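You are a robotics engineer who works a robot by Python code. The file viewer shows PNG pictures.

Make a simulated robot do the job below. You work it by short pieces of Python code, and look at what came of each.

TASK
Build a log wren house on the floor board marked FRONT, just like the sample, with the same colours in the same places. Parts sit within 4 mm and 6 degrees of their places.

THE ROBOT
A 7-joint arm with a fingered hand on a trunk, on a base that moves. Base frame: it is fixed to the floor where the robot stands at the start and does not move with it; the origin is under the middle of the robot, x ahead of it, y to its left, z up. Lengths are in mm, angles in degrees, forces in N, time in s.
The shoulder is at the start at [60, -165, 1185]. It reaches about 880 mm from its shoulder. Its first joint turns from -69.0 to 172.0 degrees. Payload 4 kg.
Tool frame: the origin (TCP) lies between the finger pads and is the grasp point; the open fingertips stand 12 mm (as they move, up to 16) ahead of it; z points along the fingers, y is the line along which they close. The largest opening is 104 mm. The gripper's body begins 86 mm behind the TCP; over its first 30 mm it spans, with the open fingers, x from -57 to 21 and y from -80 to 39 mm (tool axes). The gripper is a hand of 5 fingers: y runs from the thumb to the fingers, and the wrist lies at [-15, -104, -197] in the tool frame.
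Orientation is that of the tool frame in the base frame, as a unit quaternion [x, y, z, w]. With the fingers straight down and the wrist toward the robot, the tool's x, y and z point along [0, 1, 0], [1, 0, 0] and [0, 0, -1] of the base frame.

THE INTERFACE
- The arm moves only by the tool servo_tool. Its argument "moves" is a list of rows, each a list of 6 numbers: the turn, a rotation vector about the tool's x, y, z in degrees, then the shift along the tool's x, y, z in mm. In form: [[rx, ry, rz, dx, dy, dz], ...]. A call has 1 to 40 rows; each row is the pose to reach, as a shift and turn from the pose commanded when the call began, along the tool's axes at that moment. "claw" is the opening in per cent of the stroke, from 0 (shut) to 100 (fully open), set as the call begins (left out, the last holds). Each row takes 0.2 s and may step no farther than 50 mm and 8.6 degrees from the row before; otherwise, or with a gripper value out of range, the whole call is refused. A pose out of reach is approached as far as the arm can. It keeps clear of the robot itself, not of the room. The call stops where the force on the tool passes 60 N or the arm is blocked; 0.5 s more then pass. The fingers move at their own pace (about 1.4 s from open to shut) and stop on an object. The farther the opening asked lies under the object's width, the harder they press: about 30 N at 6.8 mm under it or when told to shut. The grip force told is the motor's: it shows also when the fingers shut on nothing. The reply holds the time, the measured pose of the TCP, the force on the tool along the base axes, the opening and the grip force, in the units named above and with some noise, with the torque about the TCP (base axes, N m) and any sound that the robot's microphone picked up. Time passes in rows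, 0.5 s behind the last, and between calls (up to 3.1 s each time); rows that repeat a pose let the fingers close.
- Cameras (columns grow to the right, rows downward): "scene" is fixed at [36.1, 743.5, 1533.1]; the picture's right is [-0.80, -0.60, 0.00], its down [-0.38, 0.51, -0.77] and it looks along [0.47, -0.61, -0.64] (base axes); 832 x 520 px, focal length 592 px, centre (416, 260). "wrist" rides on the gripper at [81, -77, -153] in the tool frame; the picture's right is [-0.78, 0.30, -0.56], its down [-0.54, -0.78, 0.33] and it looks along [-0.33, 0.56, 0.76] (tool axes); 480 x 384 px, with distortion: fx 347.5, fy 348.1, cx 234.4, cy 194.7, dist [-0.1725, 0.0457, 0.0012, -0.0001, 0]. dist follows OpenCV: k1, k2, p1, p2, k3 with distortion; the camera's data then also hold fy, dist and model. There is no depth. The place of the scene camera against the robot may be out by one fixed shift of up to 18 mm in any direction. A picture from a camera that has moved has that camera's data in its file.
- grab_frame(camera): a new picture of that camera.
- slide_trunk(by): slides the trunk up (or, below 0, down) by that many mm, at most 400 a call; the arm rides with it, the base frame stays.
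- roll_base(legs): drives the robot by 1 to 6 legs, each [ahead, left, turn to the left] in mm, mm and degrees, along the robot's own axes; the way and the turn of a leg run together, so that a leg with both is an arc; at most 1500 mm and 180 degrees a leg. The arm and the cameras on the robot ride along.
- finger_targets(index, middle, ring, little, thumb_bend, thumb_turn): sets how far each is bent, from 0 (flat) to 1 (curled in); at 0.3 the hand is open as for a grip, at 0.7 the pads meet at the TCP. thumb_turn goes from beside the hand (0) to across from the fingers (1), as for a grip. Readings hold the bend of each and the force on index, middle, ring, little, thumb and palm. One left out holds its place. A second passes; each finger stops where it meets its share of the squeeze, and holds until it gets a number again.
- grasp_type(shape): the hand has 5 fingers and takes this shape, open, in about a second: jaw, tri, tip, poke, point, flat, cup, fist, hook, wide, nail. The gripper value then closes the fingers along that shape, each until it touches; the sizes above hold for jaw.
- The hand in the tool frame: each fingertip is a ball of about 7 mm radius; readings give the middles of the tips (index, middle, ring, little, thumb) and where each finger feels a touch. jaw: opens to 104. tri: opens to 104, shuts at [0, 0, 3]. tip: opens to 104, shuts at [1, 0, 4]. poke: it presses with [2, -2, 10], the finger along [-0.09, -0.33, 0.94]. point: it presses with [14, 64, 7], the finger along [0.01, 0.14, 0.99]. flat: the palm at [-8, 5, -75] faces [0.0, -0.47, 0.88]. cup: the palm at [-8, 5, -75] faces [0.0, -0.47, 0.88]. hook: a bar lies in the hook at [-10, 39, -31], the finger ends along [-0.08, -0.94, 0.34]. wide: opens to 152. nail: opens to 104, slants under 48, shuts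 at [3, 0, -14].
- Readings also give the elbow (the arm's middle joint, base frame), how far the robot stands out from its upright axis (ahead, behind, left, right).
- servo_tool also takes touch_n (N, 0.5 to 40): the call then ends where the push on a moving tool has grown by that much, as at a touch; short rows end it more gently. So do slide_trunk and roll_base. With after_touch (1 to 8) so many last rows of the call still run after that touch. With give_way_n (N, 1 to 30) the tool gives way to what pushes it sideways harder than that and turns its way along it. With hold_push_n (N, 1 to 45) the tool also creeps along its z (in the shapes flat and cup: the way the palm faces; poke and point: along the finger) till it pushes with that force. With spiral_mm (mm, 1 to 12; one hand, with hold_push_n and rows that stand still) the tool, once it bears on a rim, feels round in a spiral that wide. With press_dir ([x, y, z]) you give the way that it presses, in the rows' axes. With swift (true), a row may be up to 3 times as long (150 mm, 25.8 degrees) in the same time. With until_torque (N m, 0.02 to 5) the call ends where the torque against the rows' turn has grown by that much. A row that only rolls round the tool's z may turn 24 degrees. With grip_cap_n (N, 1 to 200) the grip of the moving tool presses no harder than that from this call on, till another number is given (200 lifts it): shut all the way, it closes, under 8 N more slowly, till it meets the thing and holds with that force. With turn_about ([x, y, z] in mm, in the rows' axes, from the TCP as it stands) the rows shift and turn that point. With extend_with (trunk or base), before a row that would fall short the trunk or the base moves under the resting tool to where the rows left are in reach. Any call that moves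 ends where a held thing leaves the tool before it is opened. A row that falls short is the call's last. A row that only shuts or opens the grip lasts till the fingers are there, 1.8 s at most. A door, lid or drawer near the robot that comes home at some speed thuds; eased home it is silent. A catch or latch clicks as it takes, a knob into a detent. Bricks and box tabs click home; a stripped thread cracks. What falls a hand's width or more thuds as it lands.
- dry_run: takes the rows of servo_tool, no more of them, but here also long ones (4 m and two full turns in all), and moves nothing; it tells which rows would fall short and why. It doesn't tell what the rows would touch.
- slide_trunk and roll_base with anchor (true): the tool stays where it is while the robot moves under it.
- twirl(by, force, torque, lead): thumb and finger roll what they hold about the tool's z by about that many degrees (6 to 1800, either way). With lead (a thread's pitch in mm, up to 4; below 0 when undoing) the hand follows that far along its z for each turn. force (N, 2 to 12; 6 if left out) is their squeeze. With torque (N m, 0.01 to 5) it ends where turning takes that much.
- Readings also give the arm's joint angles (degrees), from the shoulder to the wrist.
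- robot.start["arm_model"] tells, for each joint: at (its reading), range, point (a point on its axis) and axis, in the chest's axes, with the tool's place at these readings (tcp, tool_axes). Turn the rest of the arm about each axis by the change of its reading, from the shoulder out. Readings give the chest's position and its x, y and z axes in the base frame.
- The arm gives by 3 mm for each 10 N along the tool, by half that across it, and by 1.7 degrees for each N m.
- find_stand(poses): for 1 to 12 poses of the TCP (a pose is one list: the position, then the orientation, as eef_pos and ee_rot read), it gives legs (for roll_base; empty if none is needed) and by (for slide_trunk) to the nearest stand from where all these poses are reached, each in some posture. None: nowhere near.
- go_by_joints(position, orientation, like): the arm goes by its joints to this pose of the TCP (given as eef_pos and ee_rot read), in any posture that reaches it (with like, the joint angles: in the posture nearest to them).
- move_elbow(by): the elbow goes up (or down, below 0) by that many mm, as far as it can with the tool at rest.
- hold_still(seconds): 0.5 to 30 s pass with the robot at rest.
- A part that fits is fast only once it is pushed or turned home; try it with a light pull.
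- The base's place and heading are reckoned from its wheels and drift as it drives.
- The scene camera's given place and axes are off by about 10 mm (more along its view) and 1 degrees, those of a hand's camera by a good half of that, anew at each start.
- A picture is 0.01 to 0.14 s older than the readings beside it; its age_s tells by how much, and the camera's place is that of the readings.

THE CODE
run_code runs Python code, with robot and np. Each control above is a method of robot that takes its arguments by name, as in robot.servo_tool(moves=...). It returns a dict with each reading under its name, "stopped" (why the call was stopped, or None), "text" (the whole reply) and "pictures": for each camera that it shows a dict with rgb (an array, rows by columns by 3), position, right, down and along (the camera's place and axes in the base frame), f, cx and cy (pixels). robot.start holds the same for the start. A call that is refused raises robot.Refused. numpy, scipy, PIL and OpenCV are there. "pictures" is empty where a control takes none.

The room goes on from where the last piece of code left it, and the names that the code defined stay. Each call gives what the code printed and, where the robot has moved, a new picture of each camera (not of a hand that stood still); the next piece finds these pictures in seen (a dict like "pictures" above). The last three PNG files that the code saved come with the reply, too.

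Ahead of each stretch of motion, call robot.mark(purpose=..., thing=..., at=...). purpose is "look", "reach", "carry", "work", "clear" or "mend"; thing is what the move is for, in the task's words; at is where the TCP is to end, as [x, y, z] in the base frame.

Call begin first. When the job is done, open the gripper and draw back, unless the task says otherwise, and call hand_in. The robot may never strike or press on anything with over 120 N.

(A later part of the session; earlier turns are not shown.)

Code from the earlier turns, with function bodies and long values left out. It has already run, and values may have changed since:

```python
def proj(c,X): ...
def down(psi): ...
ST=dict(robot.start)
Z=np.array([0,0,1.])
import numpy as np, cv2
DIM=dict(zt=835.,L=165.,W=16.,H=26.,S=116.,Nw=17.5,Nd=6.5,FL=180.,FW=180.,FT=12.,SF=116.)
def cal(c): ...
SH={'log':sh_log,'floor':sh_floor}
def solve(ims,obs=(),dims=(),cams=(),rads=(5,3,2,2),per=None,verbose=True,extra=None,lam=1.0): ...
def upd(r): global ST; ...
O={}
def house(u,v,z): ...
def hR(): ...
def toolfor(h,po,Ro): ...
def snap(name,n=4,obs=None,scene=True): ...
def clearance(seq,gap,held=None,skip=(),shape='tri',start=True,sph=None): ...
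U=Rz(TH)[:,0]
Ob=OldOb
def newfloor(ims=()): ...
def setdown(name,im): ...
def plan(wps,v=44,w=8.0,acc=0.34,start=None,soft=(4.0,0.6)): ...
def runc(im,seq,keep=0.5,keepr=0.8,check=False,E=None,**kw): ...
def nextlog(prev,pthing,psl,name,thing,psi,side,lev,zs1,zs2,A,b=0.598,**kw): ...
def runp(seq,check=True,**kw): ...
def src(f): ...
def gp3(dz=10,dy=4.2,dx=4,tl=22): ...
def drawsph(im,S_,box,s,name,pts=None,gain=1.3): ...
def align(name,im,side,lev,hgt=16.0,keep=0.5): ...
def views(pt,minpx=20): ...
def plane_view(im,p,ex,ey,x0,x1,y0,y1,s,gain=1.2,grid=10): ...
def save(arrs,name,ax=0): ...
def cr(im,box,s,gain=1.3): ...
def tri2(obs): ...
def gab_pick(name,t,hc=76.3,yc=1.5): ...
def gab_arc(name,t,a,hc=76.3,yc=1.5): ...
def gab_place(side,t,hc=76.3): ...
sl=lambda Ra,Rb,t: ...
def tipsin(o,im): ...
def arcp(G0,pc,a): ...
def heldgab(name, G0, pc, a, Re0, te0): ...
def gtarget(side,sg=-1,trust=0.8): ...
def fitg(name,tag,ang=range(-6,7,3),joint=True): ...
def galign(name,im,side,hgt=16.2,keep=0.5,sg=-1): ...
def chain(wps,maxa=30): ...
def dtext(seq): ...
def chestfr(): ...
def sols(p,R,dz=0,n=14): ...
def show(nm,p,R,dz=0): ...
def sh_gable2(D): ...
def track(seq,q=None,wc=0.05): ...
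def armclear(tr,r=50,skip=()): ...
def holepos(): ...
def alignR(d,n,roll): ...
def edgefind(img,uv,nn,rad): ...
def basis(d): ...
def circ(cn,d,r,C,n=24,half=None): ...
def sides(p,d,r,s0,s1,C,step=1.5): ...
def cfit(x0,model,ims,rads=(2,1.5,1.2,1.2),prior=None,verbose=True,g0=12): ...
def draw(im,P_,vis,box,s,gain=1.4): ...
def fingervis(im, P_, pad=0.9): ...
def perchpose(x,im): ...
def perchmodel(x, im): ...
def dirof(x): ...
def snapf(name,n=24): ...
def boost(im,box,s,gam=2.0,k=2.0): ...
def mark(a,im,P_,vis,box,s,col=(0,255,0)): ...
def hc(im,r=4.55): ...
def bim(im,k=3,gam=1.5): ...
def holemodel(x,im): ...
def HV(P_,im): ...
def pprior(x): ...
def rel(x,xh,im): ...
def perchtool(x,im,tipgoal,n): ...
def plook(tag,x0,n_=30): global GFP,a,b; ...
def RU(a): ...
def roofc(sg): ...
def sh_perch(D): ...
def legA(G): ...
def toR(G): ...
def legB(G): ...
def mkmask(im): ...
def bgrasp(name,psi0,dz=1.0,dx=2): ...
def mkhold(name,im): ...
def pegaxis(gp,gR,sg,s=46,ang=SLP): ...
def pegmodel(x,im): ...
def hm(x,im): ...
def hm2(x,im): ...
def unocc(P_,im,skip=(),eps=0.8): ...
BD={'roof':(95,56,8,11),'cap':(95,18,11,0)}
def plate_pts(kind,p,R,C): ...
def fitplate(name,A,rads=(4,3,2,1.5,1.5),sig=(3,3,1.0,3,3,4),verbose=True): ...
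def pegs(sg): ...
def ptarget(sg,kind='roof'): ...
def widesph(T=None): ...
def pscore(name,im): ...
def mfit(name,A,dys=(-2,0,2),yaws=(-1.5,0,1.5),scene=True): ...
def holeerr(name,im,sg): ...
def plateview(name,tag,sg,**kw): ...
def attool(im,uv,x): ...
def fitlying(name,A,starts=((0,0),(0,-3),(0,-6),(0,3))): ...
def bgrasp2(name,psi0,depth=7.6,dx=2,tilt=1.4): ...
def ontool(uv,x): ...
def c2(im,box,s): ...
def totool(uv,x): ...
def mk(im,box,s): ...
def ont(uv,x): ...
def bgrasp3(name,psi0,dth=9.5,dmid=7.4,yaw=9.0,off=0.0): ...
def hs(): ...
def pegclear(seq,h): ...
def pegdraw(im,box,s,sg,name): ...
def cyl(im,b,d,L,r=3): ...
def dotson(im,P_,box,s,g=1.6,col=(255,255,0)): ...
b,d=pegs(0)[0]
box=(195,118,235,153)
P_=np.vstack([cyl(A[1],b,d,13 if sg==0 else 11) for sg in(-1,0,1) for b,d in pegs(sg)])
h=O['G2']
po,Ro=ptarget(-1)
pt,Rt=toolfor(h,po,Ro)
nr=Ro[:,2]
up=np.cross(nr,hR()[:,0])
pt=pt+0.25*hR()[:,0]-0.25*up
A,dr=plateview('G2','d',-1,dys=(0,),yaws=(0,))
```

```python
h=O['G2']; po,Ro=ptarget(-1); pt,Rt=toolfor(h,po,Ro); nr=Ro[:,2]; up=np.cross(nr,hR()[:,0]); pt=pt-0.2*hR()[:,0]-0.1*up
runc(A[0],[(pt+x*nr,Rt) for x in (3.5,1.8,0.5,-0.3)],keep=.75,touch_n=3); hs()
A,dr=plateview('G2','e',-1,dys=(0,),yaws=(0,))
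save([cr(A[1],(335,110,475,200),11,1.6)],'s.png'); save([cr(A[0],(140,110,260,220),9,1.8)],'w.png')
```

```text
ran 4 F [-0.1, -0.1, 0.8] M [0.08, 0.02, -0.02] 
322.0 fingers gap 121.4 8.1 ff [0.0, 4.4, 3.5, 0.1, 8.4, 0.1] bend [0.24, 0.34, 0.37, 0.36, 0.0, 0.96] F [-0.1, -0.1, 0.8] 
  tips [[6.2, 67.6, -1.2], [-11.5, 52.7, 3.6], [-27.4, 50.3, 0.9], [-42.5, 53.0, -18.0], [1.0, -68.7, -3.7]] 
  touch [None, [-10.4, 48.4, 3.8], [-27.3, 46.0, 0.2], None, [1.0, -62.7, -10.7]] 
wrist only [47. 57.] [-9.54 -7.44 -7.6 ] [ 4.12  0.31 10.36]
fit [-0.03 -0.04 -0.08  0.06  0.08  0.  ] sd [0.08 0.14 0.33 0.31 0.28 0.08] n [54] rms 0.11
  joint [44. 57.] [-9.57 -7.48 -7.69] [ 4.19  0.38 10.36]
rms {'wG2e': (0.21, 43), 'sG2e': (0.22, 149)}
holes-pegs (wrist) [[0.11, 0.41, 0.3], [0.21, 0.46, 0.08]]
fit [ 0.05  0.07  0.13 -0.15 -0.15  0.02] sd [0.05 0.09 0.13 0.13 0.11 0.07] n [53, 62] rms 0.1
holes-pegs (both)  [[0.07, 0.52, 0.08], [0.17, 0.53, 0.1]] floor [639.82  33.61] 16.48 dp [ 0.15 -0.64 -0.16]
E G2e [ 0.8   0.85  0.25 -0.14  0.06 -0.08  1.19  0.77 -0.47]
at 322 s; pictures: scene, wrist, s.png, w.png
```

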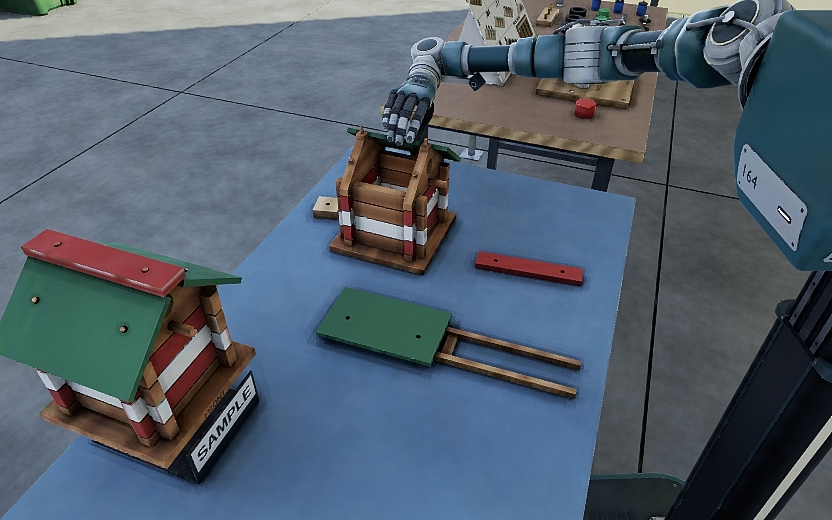

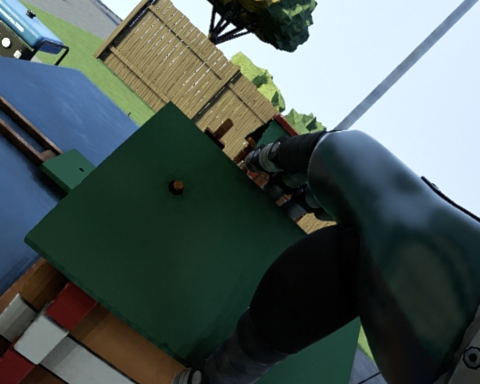

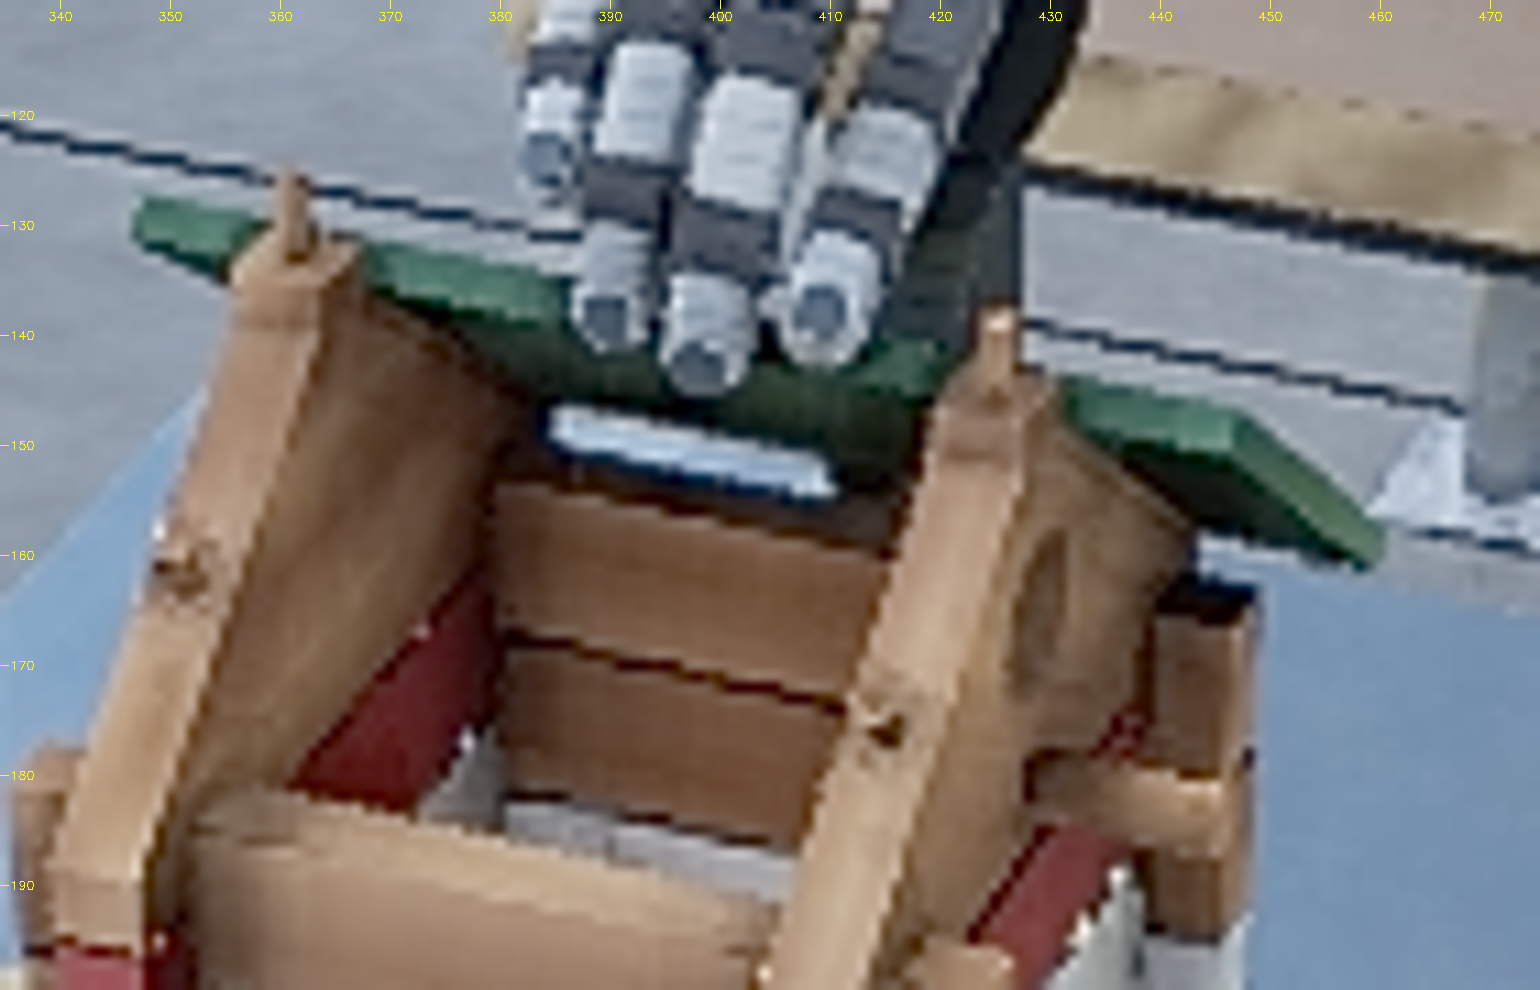

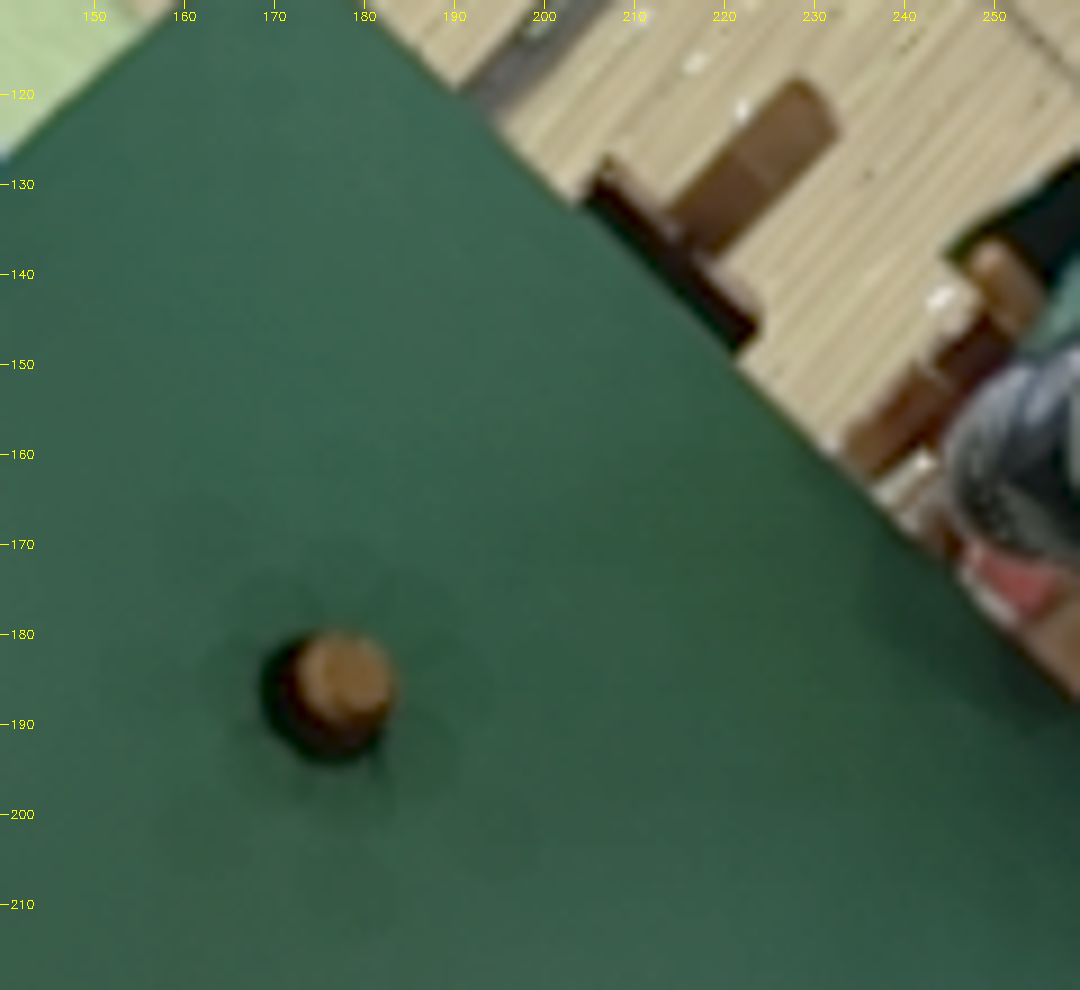

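```python
G2seat=O['G2']; Aseat=A
robot.mark(purpose='clear',thing='roof board',at=(tooleff(A[0])[0]+60*nr).tolist())
upd(robot.grasp_type(shape='wide')); hs()
f=newfloor(); h0=O['G2']; O['G2']=Ob('G2r','roof',h0.p.copy(),h0.R.copy(),held=True)
A,dr=plateview('G2','r',-1,dys=(0,),yaws=(0,)); o=setdown('G2',A[0]); o.fit=False
save([cr(A[1],(325,110,475,280),6,1.4)],'s.png'); save([dr(A[0],(0,0,480,384),2.5,1.8)],'w.png')
print(O['G1'].pose()[0],O['G1'].yaw())
```

```text
322.9 wide gap 125.5 0.0 ff [0.0, 0.0, 0.0, 0.0, 0.0, 0.1] bend [0.22, 0.29, 0.31, 0.29, 0.0, 1.0] F [0.8, -0.2, 0.1] 
  tips [[6.2, 71.6, -4.9], [-11.5, 61.2, 2.9], [-27.7, 58.8, 0.2], [-41.7, 58.5, -20.1], [2.7, -76.3, -7.1]] 
  touch None 
wrist only [47. 56.] [-9.22 -8.22 -7.48] [ 3.68  0.34 10.29]
fit [ 0.02  0.03  0.07 -0.05 -0.06  0.01] sd [0.08 0.12 0.3  0.28 0.25 0.09] n [50] rms 0.09
  joint [44. 56.] [-9.2  -8.19 -7.42] [ 3.62  0.29 10.3 ]
rms {'wG2r': (0.2, 40), 'sG2r': (0.22, 148)}
holes-pegs (wrist) [[-0.01, -0.51, 0.24], [0.09, -0.42, 0.09]]
fit [ 0.04  0.05  0.24 -0.21 -0.18  0.05] sd [0.05 0.09 0.13 0.13 0.1  0.07] n [53, 61] rms 0.1
holes-pegs (both)  [[-0.02, -0.36, -0.09], [0.07, -0.39, 0.05]] floor [639.68  34.  ] 16.54 dp [ 0.02 -0.39 -0.29]
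E G2r [ 0.9   1.17  0.5  -0.28  0.15 -0.06  1.23  1.34  0.24]
[489.96 244.57 839.21] 17.994668888439456
at 323 s; pictures: scene, wrist, s.png, w.png
```

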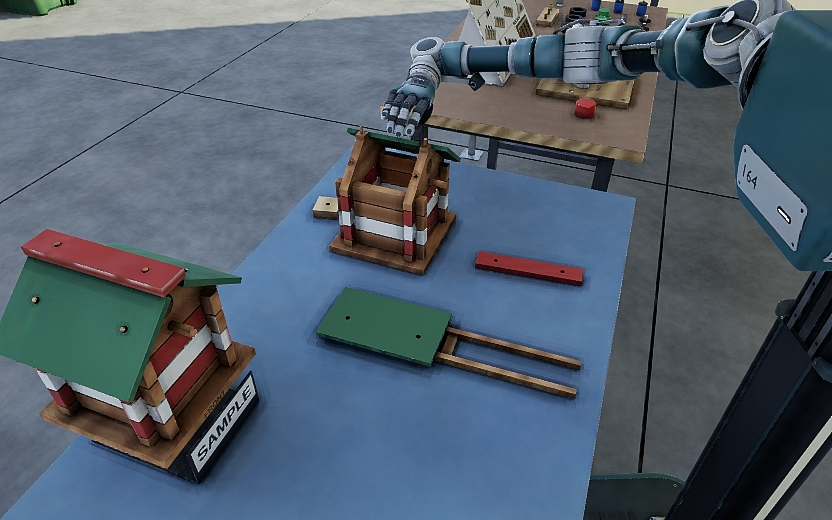

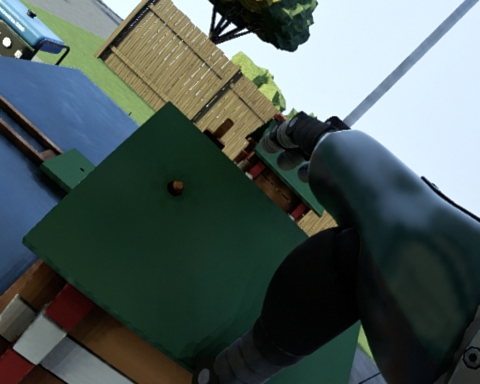

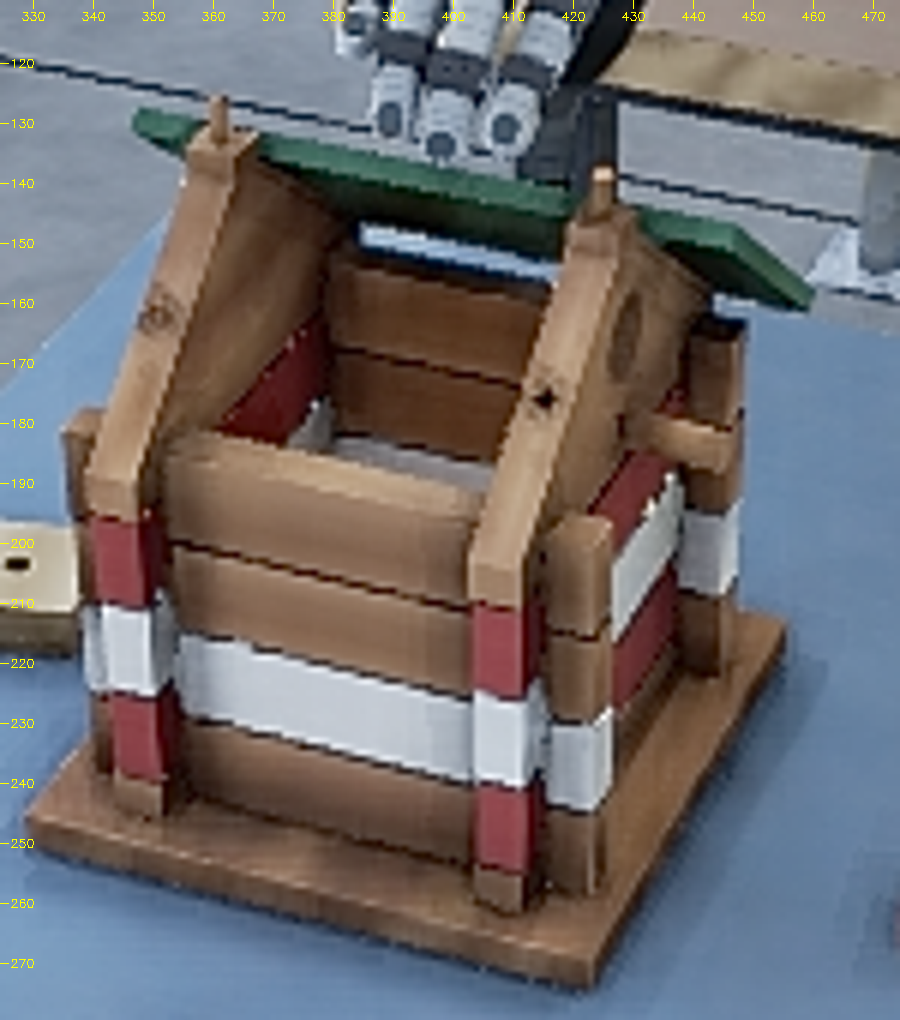

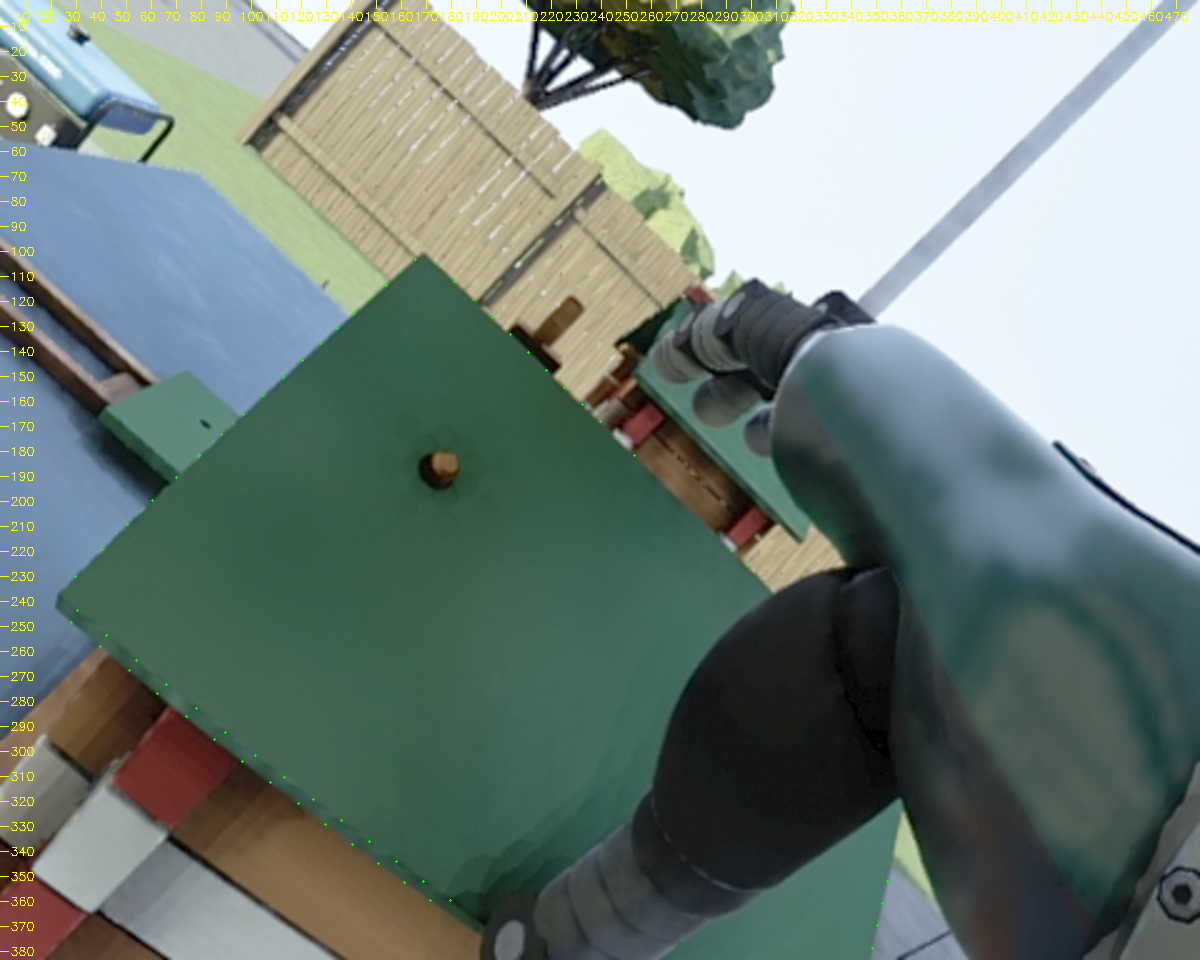

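```python
print(A[0]['st']['fingertips'])
Ascene=snap('G1s',n=8); dr=fitlying('G1',Ascene[1:],starts=((0,0),(0,2),(0,-2)))
p0,R0=tooleff(A[0]); pg1,Rg1,l1=bgrasp3('G1',-72); p1,R1=O['G1'].pose()
h1=Ob('t','roof',G2seat.p.copy(),Rg1.T@R1,held=True); pl_,Rl_=toolfor(h1,*ptarget(1)); nl=ptarget(1)[1][:,2]
print(hR().T@(pg1-house(0,0,0)),hR().T@(pl_-house(0,0,0)))
def plan2(wps,start,**kw): return plan(wps,start=start,**kw)
wps=[(p0+30*nr,R0),(p0+70*nr+10*Z,R0),(house(-30,10,285),down(105)),(house(-50,180,230),down(55)),(house(-65,235,140),down(5)),(pg1+[0,0,85],down(-45)),(pg1+[0,0,45],Rg1),(pg1+[0,0,28],Rg1)]
seq=plan(wps,start=(p0,R0),v=44,w=8.2,soft=(5,.7)); print(len(seq)); print(dtext(seq))
Tw=[[5.7,81.9,-13.5],[-11.2,81.3,-12.9],[-28.3,78.8,-13.9],[-46.3,70.9,-29.5],[-0.8,-81.6,-13.1]]; T83=[[5.7,70.4,-3.7],[-11.5,70.6,-2.2],[-27.4,70.4,-5.8],[-43.2,63.4,-24.1],[0.3,-71.5,-3.4]]
print(clearance(seq,110,sph=widesph(T83)))
tr=track(seq); print(armclear(tr,48)); print(np.round([x[0] for x in tr[::3]+tr[-1:]]))
```

```text
[[6.2, 71.6, -4.9], [-11.5, 61.2, 2.9], [-27.7, 58.8, 0.2], [-41.7, 58.5, -20.1], [2.7, -76.3, -7.1]]
G1 shift uv [ 1.7 -6.2] turn -0.0 score 73
[-71.96 237.39  -0.95] [ -9.96  58.74 146.91]
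30
every row is in reach
{'G2': (-0.1, np.float64(0.5), 16), 'G1': (15.7, np.float64(30.0), 16), 'GF': (15.8, np.float64(0.5), 0), 'sample': (20.4, np.float64(28.5), 26)}
(69.1, 'GF', 24)
[[  35.   63.  -29.   45.  144. -100. -108.]
 [  32.   74.  -22.   65.  138.  -91.  -90.]
 [  42.   76.  -27.   88.  115.  -80.  -56.]
 [  49.   71.  -36.  106.   90.  -71.  -13.]
 [  52.   62.  -44.  115.   62.  -74.   28.]
 [  53.   51.  -52.  117.   40.  -88.   60.]
 [  53.   41.  -59.  113.   28. -103.   84.]
 [  54.   32.  -64.  104.   24. -115.  106.]
 [  66.   28.  -82.   92.   44. -115.  137.]
 [  69.   21.  -90.   77.   57. -115.  155.]
 [  68.   20.  -92.   73.   58. -113.  157.]]
at 323 s; pictures: scene, wrist
```

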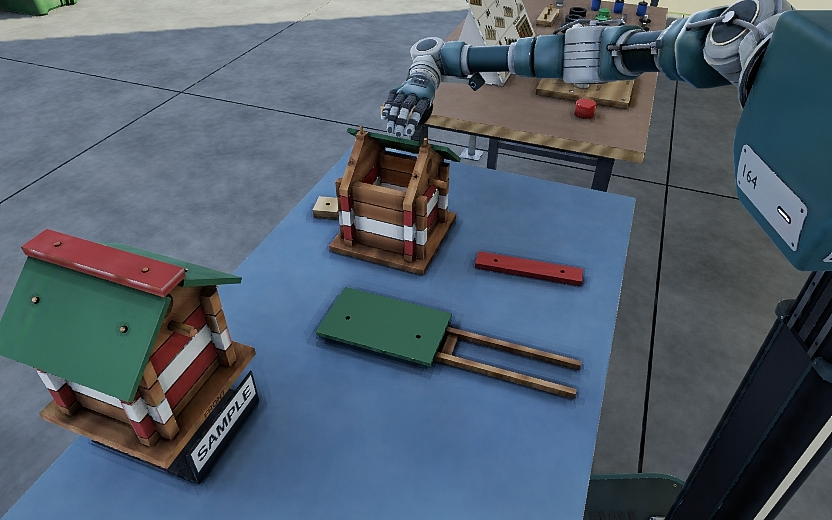

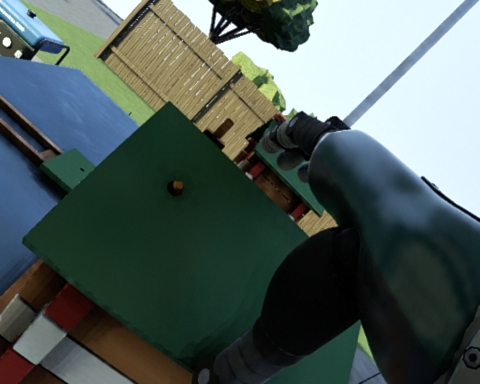

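```python
s_=O['sample']; print(s_.pose()[0],s_.yaw(),[(A_.round(2).tolist(),b.round(1).tolist()) for A_,b in SH[s_.kind](DIM)[3]])
for p,R in seq[-6:]+[(pg1,Rg1)]:
    cpos=p+R@[81,-77,-165]; print((s_.pose()[1].T@(cpos-s_.pose()[0])).round(),clearance([(p,R),(p,R)],110,sph=widesph(T83),start=False).get('sample'))
# later carry
wc=[(pg1+20*Z,Rg1),(pg1+[0,0,60]-10*U,Rg1),(house(-95,235,105),down(-35)),(house(-110,225,130),down(15)),(house(-70,200,190),down(70)),(house(-10,150,235),sl(down(115),Rl_,.6)),(pl_+70*nl,Rl_),(pl_+35*nl,Rl_),(pl_+18*nl,Rl_)]
seq2=plan(wc,start=(pg1,Rg1),v=34,w=7.5,acc=.25,soft=(3,.5)); print(len(seq2))
print(clearance(seq2,110,held=h1,sph=widesph(T83),start=False,skip=('G1',)),pegclear(seq2,h1))
tr2=track(seq2,q=tr[-1][0]); print(armclear(tr2,48)); print(np.round([x[0] for x in tr2[::3]+tr2[-1:]]))
```

```text
[623.24 554.05 897.41] 17.00867273950037 [([[1.0, 0.0, 0.0], [0.0, 1.0, 0.0], [0.0, 0.0, 1.0], [-1.0, -0.0, -0.0], [-0.0, -1.0, -0.0], [-0.0, -0.0, -1.0]], [95.0, 95.0, 125.0, 95.0, 95.0, 12.0]), ([[1.0, 0.0, 0.0], [0.0, 1.0, 0.0], [0.0, 0.0, 1.0], [-1.0, -0.0, -0.0], [-0.0, -1.0, -0.0], [-0.0, -0.0, -1.0]], [95, 20, 210, 95, 20, -190]), ([[1.0, 0.0, 0.0], [0.0, 1.0, 0.0], [0.0, 0.0, 1.0], [-1.0, -0.0, -0.0], [-0.0, -1.0, -0.0], [-0.0, -0.0, -1.0]], [60, 60, 0, 60, 60, 80]), ([[1.0, 0.0, 0.0], [0.0, 1.0, 0.0], [0.0, 0.0, 1.0], [-1.0, -0.0, -0.0], [-0.0, -1.0, -0.0], [-0.0, -0.0, -1.0]], [-60, 70, -30, 125, 70, 80]), ([[1.0, 0.0, 0.0], [0.0, 1.0, 0.0], [0.0, 0.0, 1.0], [-1.0, -0.0, -0.0], [-0.0, -1.0, -0.0], [-0.0, -0.0, -1.0]], [-60, 6, 132, 105, 6, -120]), ([[0.0, 0.63, 0.78], [0.0, 0.0, 1.0], [-0.0, -0.63, 0.78], [-0.0, -0.87, -0.5], [0.0, 0.0, -1.0], [0.0, 0.87, -0.5], [-1.0, 0.0, 0.0], [1.0, -0.0, 0.0]], [160.6, 198.0, 160.6, 27.0, -117.0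, 27.0, 95.0, 95.0])]
[-182. -155.  188.] (58.6, np.float64(0.2), 26)
[-167. -158.  175.] (46.4, np.float64(0.2), 26)
[-153. -161.  158.] (35.2, np.float64(0.2), 26)
[-145. -164.  142.] (24.6, np.float64(0.2), 26)
[-141. -165.  129.] (24.3, np.float64(0.2), 26)
[-140. -165.  122.] (27.9, np.float64(0.2), 26)
[-140. -165.   94.] (41.8, np.float64(0.2), 26)
33
{'GB': (13.2, np.float64(32.0), 47), 'GF': (13.4, np.float64(32.0), 95), 'table': (18.7, np.float64(0.2), 16), 'G2': (22.0, np.float64(32.0), 16)} [201. 187. 171. 161. 153. 144. 134. 123. 110.  97.  85.  74.  67.  64.  64.  61.  55.  45.  34.  38.  54.  69.  75.  76.  82.  89.  89.  68.  42.  25.  15.
   9.   5.]
(74.0, 'GF', 0)
[[  67.   19.  -94.   71.   58. -110.  157.]
 [  75.   25.  -96.   87.   62. -113.  155.]
 [  82.   31. -102.  102.   58. -106.  143.]
 [  86.   38. -106.  113.   50.  -97.  127.]
 [  88.   46. -106.  120.   43.  -85.  107.]
 [  89.   56. -103.  122.   44.  -69.   81.]
 [  91.   62. -100.  117.   61.  -54.   46.]
 [  92.   61.  -96.  105.   88.  -56.    3.]
 [  93.   55.  -92.   89.  102.  -72.  -29.]
 [  93.   49.  -94.   79.  100.  -88.  -45.]
 [  89.   52.  -95.   79.   96.  -86.  -47.]
 [  88.   53.  -94.   79.   95.  -86.  -48.]]
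at 323 s; pictures: none, as the robot has not moved
```

```python
comb=seq[1::2]+[(pg1+[0,0,10],Rg1),(pg1,Rg1)]+seq2[1::2]+[(pl_,Rl_)]
t=dtext(comb); print(len(comb),t); assert t.startswith('every')
robot.mark(purpose='clear',thing='roof board',at=(p0+70*nr).tolist())
robot.mark(purpose='reach',thing='second roof board',at=pg1.tolist())
runp(seq); hs()
A=snap('G1a',n=6); solve(A,[],rads=(3,2),per=(0.8,0.002),verbose=False); dr=fitlying('G1',A,starts=((0,0),(0,2),(0,-2)))
save([dr(A[0],(0,0,480,384),2.5)],'w.png'); save([dr(A[1],(280,100,620,420),3)],'s.png')
```

```text
34 every row is in reach
  ran 30 rows; exec err uvz [ 1.1 -0.8 -0.4] [ 0.1  -0.34 -0.06] F [0.9, 0.2, 0.0] q [  66.   20.  -89.   73.   55. -114.  156.] 
330.3 wide gap 151.7 0.0 ff [0.0, 0.0, 0.1, 0.0, 0.0, 0.0] bend [0.14, 0.16, 0.13, 0.03, 0.0, 1.0] F [0.9, 0.2, 0.0] 
  tips [[6.2, 81.9, -14.4], [-11.0, 83.5, -13.5], [-27.1, 83.2, -16.4], [-44.9, 74.7, -34.0], [0.3, -83.5, -15.0]] 
  touch None 
G1 shift uv [-0.8  6.9] turn -0.23 score 107
at 330 s; pictures: scene, wrist, w.png, s.png
```

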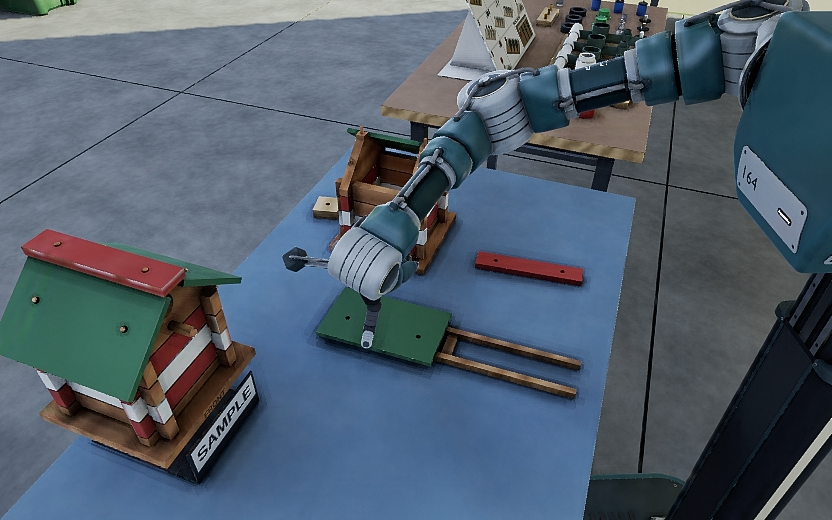

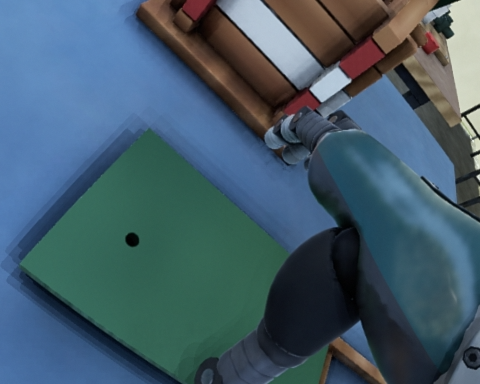

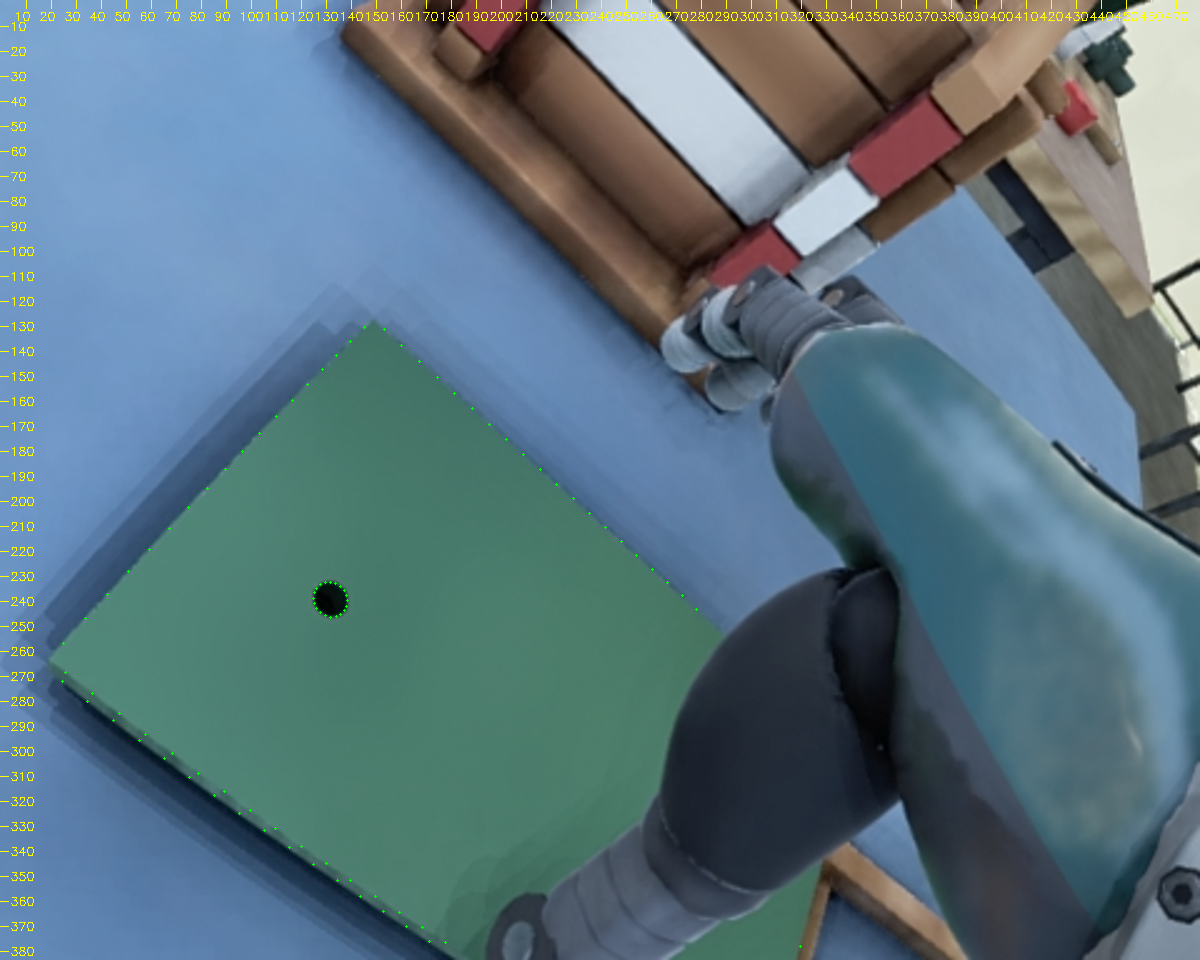

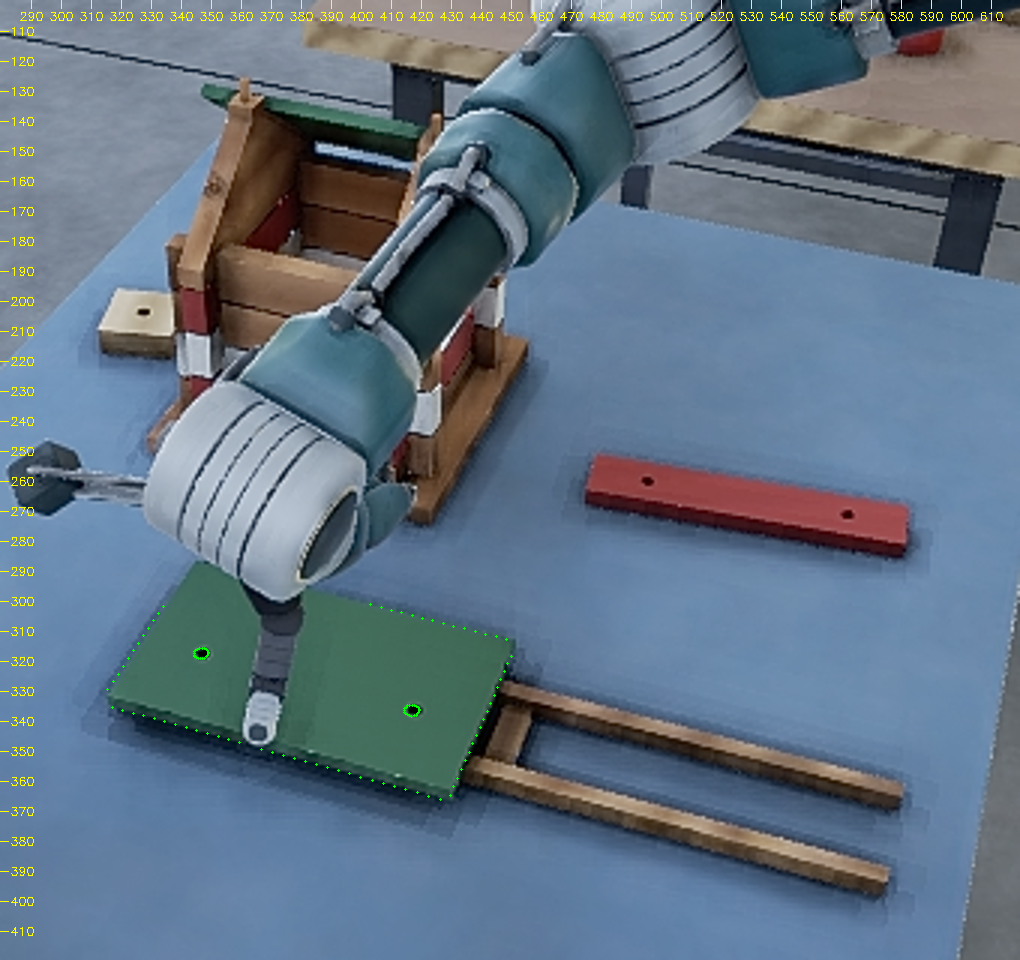

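```python
pg,Rg,l=bgrasp3('G1',-72,off=1.3); st=tooleff(A[0]); print(pg,st[0])
seq=plan([(pg+[0,0,18],Rg),(pg+[0,0,9],Rg),(pg,Rg)],v=10,w=4,start=st,acc=.6,soft=(2.5,.7)); print(len(seq))
runc(A[0],seq,keep=.6,check=True,claw=84); hs()
A=snap('G1g',n=6); solve(A,[],rads=(3,2),per=(0.8,0.002),verbose=False)
keep_=O['G1']; h=mkhold('G1',A[0]); print(h.p.round(2)); dr=mfit('G1',A,scene=False,dys=(0,),yaws=(0,))
print('closed (wrist fit)',((np.array([[6,60,1],[-11,60,3.2],[-27.4,57.4,.4],[-43,53,-17],[0,-64,-1.5]])-h.p)@h.R).round(1).tolist())
save([dr(A[0],(0,0,480,384),2.5)],'w.png')
```

```text
[500.83 246.16 831.67] [504.58 242.2  859.49]
5
E wG1a [ 2.58  1.09 -0.35  0.05 -0.32 -0.4   1.98 -0.34 -0.55]
  ran 5 F [-0.3, -0.4, 0.0] M [-0.03, -0.01, 0.0] 
331.8 wide gap 127.7 0.0 ff [0.0, 0.0, 0.0, 0.0, 0.0, 0.1] bend [0.24, 0.24, 0.22, 0.16, 0.0, 1.0] F [-0.3, -0.4, 0.0] 
  tips [[5.9, 70.1, -4.4], [-11.1, 71.2, -3.3], [-26.1, 72.7, -7.6], [-42.8, 66.9, -25.7], [-0.2, -70.3, -4.5]] 
  touch None 
[-8.91 -2.85 -6.85]
wrist only [62. 87.] [-9.25 -3.54 -8.83] [ 3.67 -0.28  9.16]
fit [ 0.01 -0.01 -0.04  0.17 -0.03 -0.01] sd [0.04 0.1  0.13 0.14 0.1  0.09] n [69] rms 0.17
  joint [66. 88.] [-9.24 -3.54 -8.87] [ 3.83 -0.32  9.15]
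closed (wrist fit) [[25.2, -60.8, -5.6], [8.5, -63.7, -7.8], [-8.2, -63.5, -5.2], [-24.4, -60.5, 11.9], [-0.4, 60.5, -11.4]]
at 332 s; pictures: scene, wrist, w.png
```

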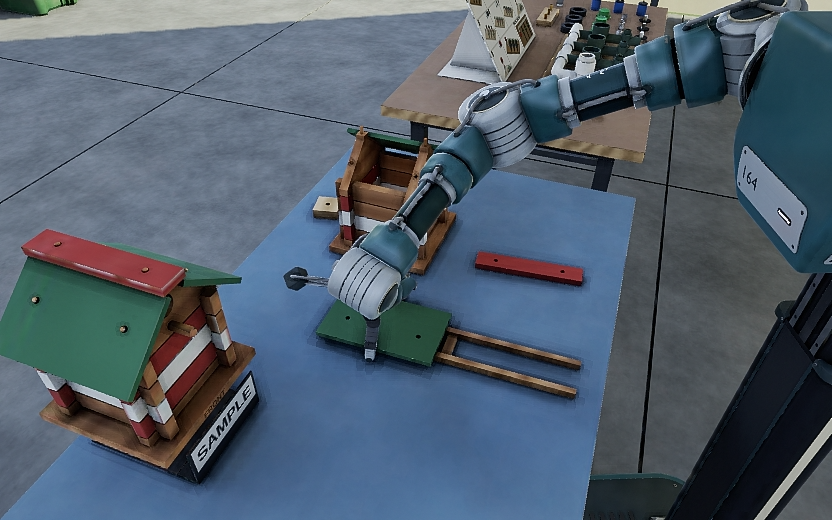

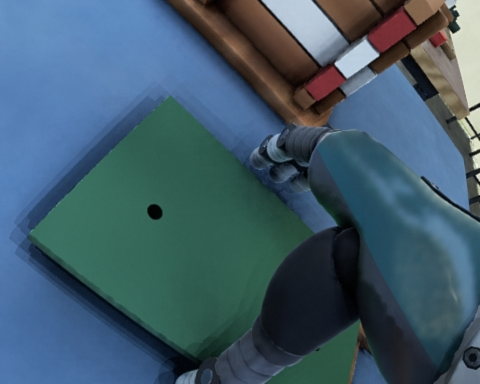

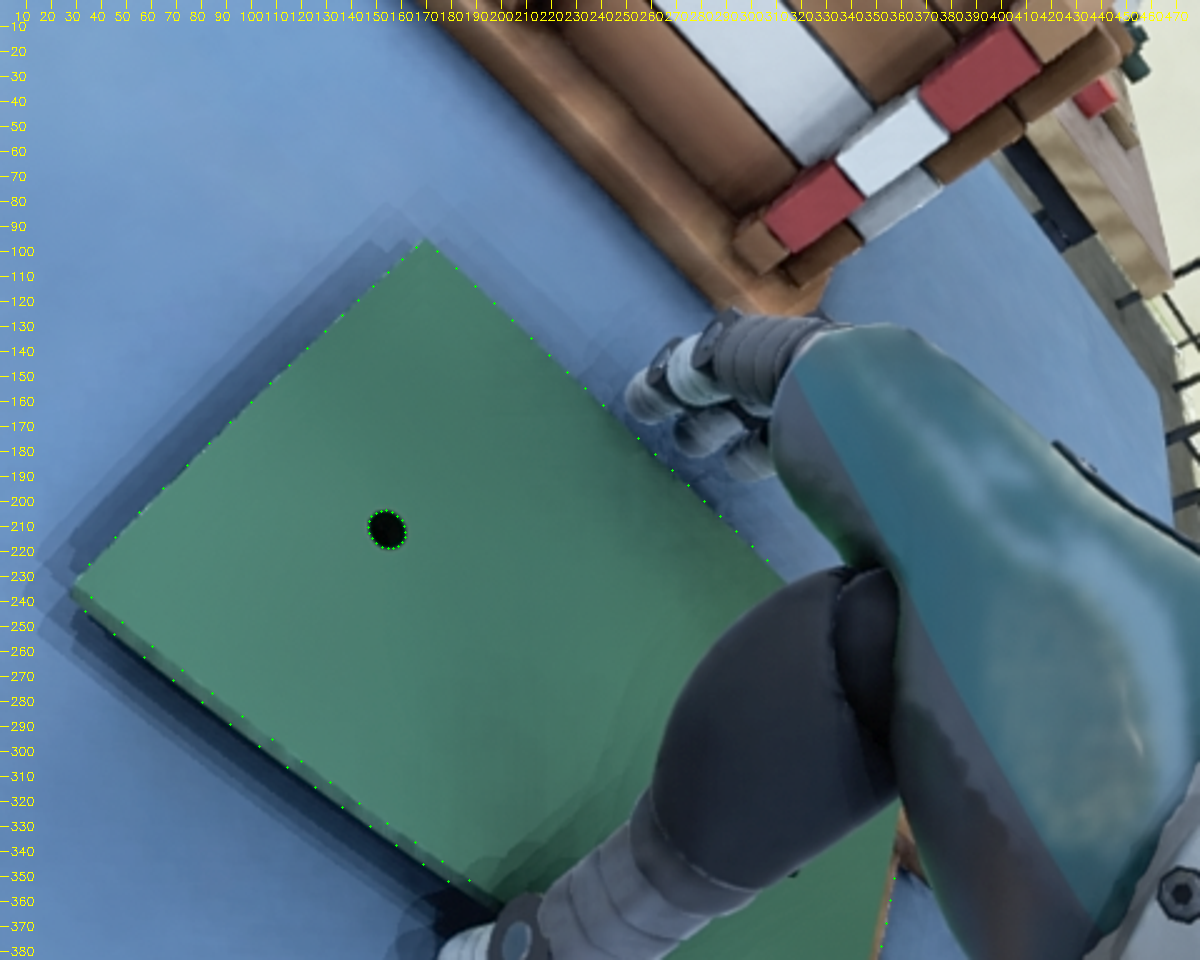

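```python
te,Re=tooleff(A[0])
upd(robot.servo_tool(moves=[[0,0,0]+(Re.T@(0.8*Z)).tolist()],claw=0,grip_cap_n=16)); hs()
B0=snap('G1c',n=1,scene=False)
if max(ST['finger forces'])<9:
    upd(robot.finger_targets(index=0.24,middle=0.345,ring=0.365)); hs(); print(ST.get('mean force'))
B1=snap('G1c2',n=4,scene=False)
save([np.concatenate([c2(i[0],(235,120,345,230),7) for i in (B0,B1)],1),np.concatenate([c2(i[0],(165,314,275,384),7) for i in (B0,B1)],1)],'w.png')
```

```text
332.9 wide gap 115.4 3.7 ff [0.1, 0.5, 0.4, 0.0, 0.7, 0.0] bend [0.29, 0.32, 0.34, 0.35, 0.0, 1.0] F [0.0, -0.7, -0.9] 
  tips [[5.8, 63.4, -0.1], [-10.9, 56.7, 2.8], [-28.2, 54.3, -0.3], [-42.7, 54.2, -17.5], [0.5, -68.8, -3.9]] 
  touch [None, [-10.3, 49.5, 2.2], [-27.1, 47.6, -0.3], None, [-0.7, -61.2, -11.2]] 
334.2 fingers gap 118.9 3.0 ff [0.1, 1.8, 0.9, 0.0, 3.0, 0.1] bend [0.26, 0.32, 0.35, 0.34, 0.02, 0.96] F [-0.4, -0.1, -0.1] 
  tips [[7.2, 66.5, -1.4], [-11.1, 55.9, 3.9], [-28.2, 54.3, -0.3], [-43.2, 55.5, -18.4], [1.3, -68.0, -3.0]] 
  touch [None, [-9.9, 51.6, 3.2], [-26.3, 47.9, -1.2], None, [0.3, -61.1, -8.5]] 
[0.14, -0.09, 0.64]
at 334 s; pictures: scene, wrist, w.png
```

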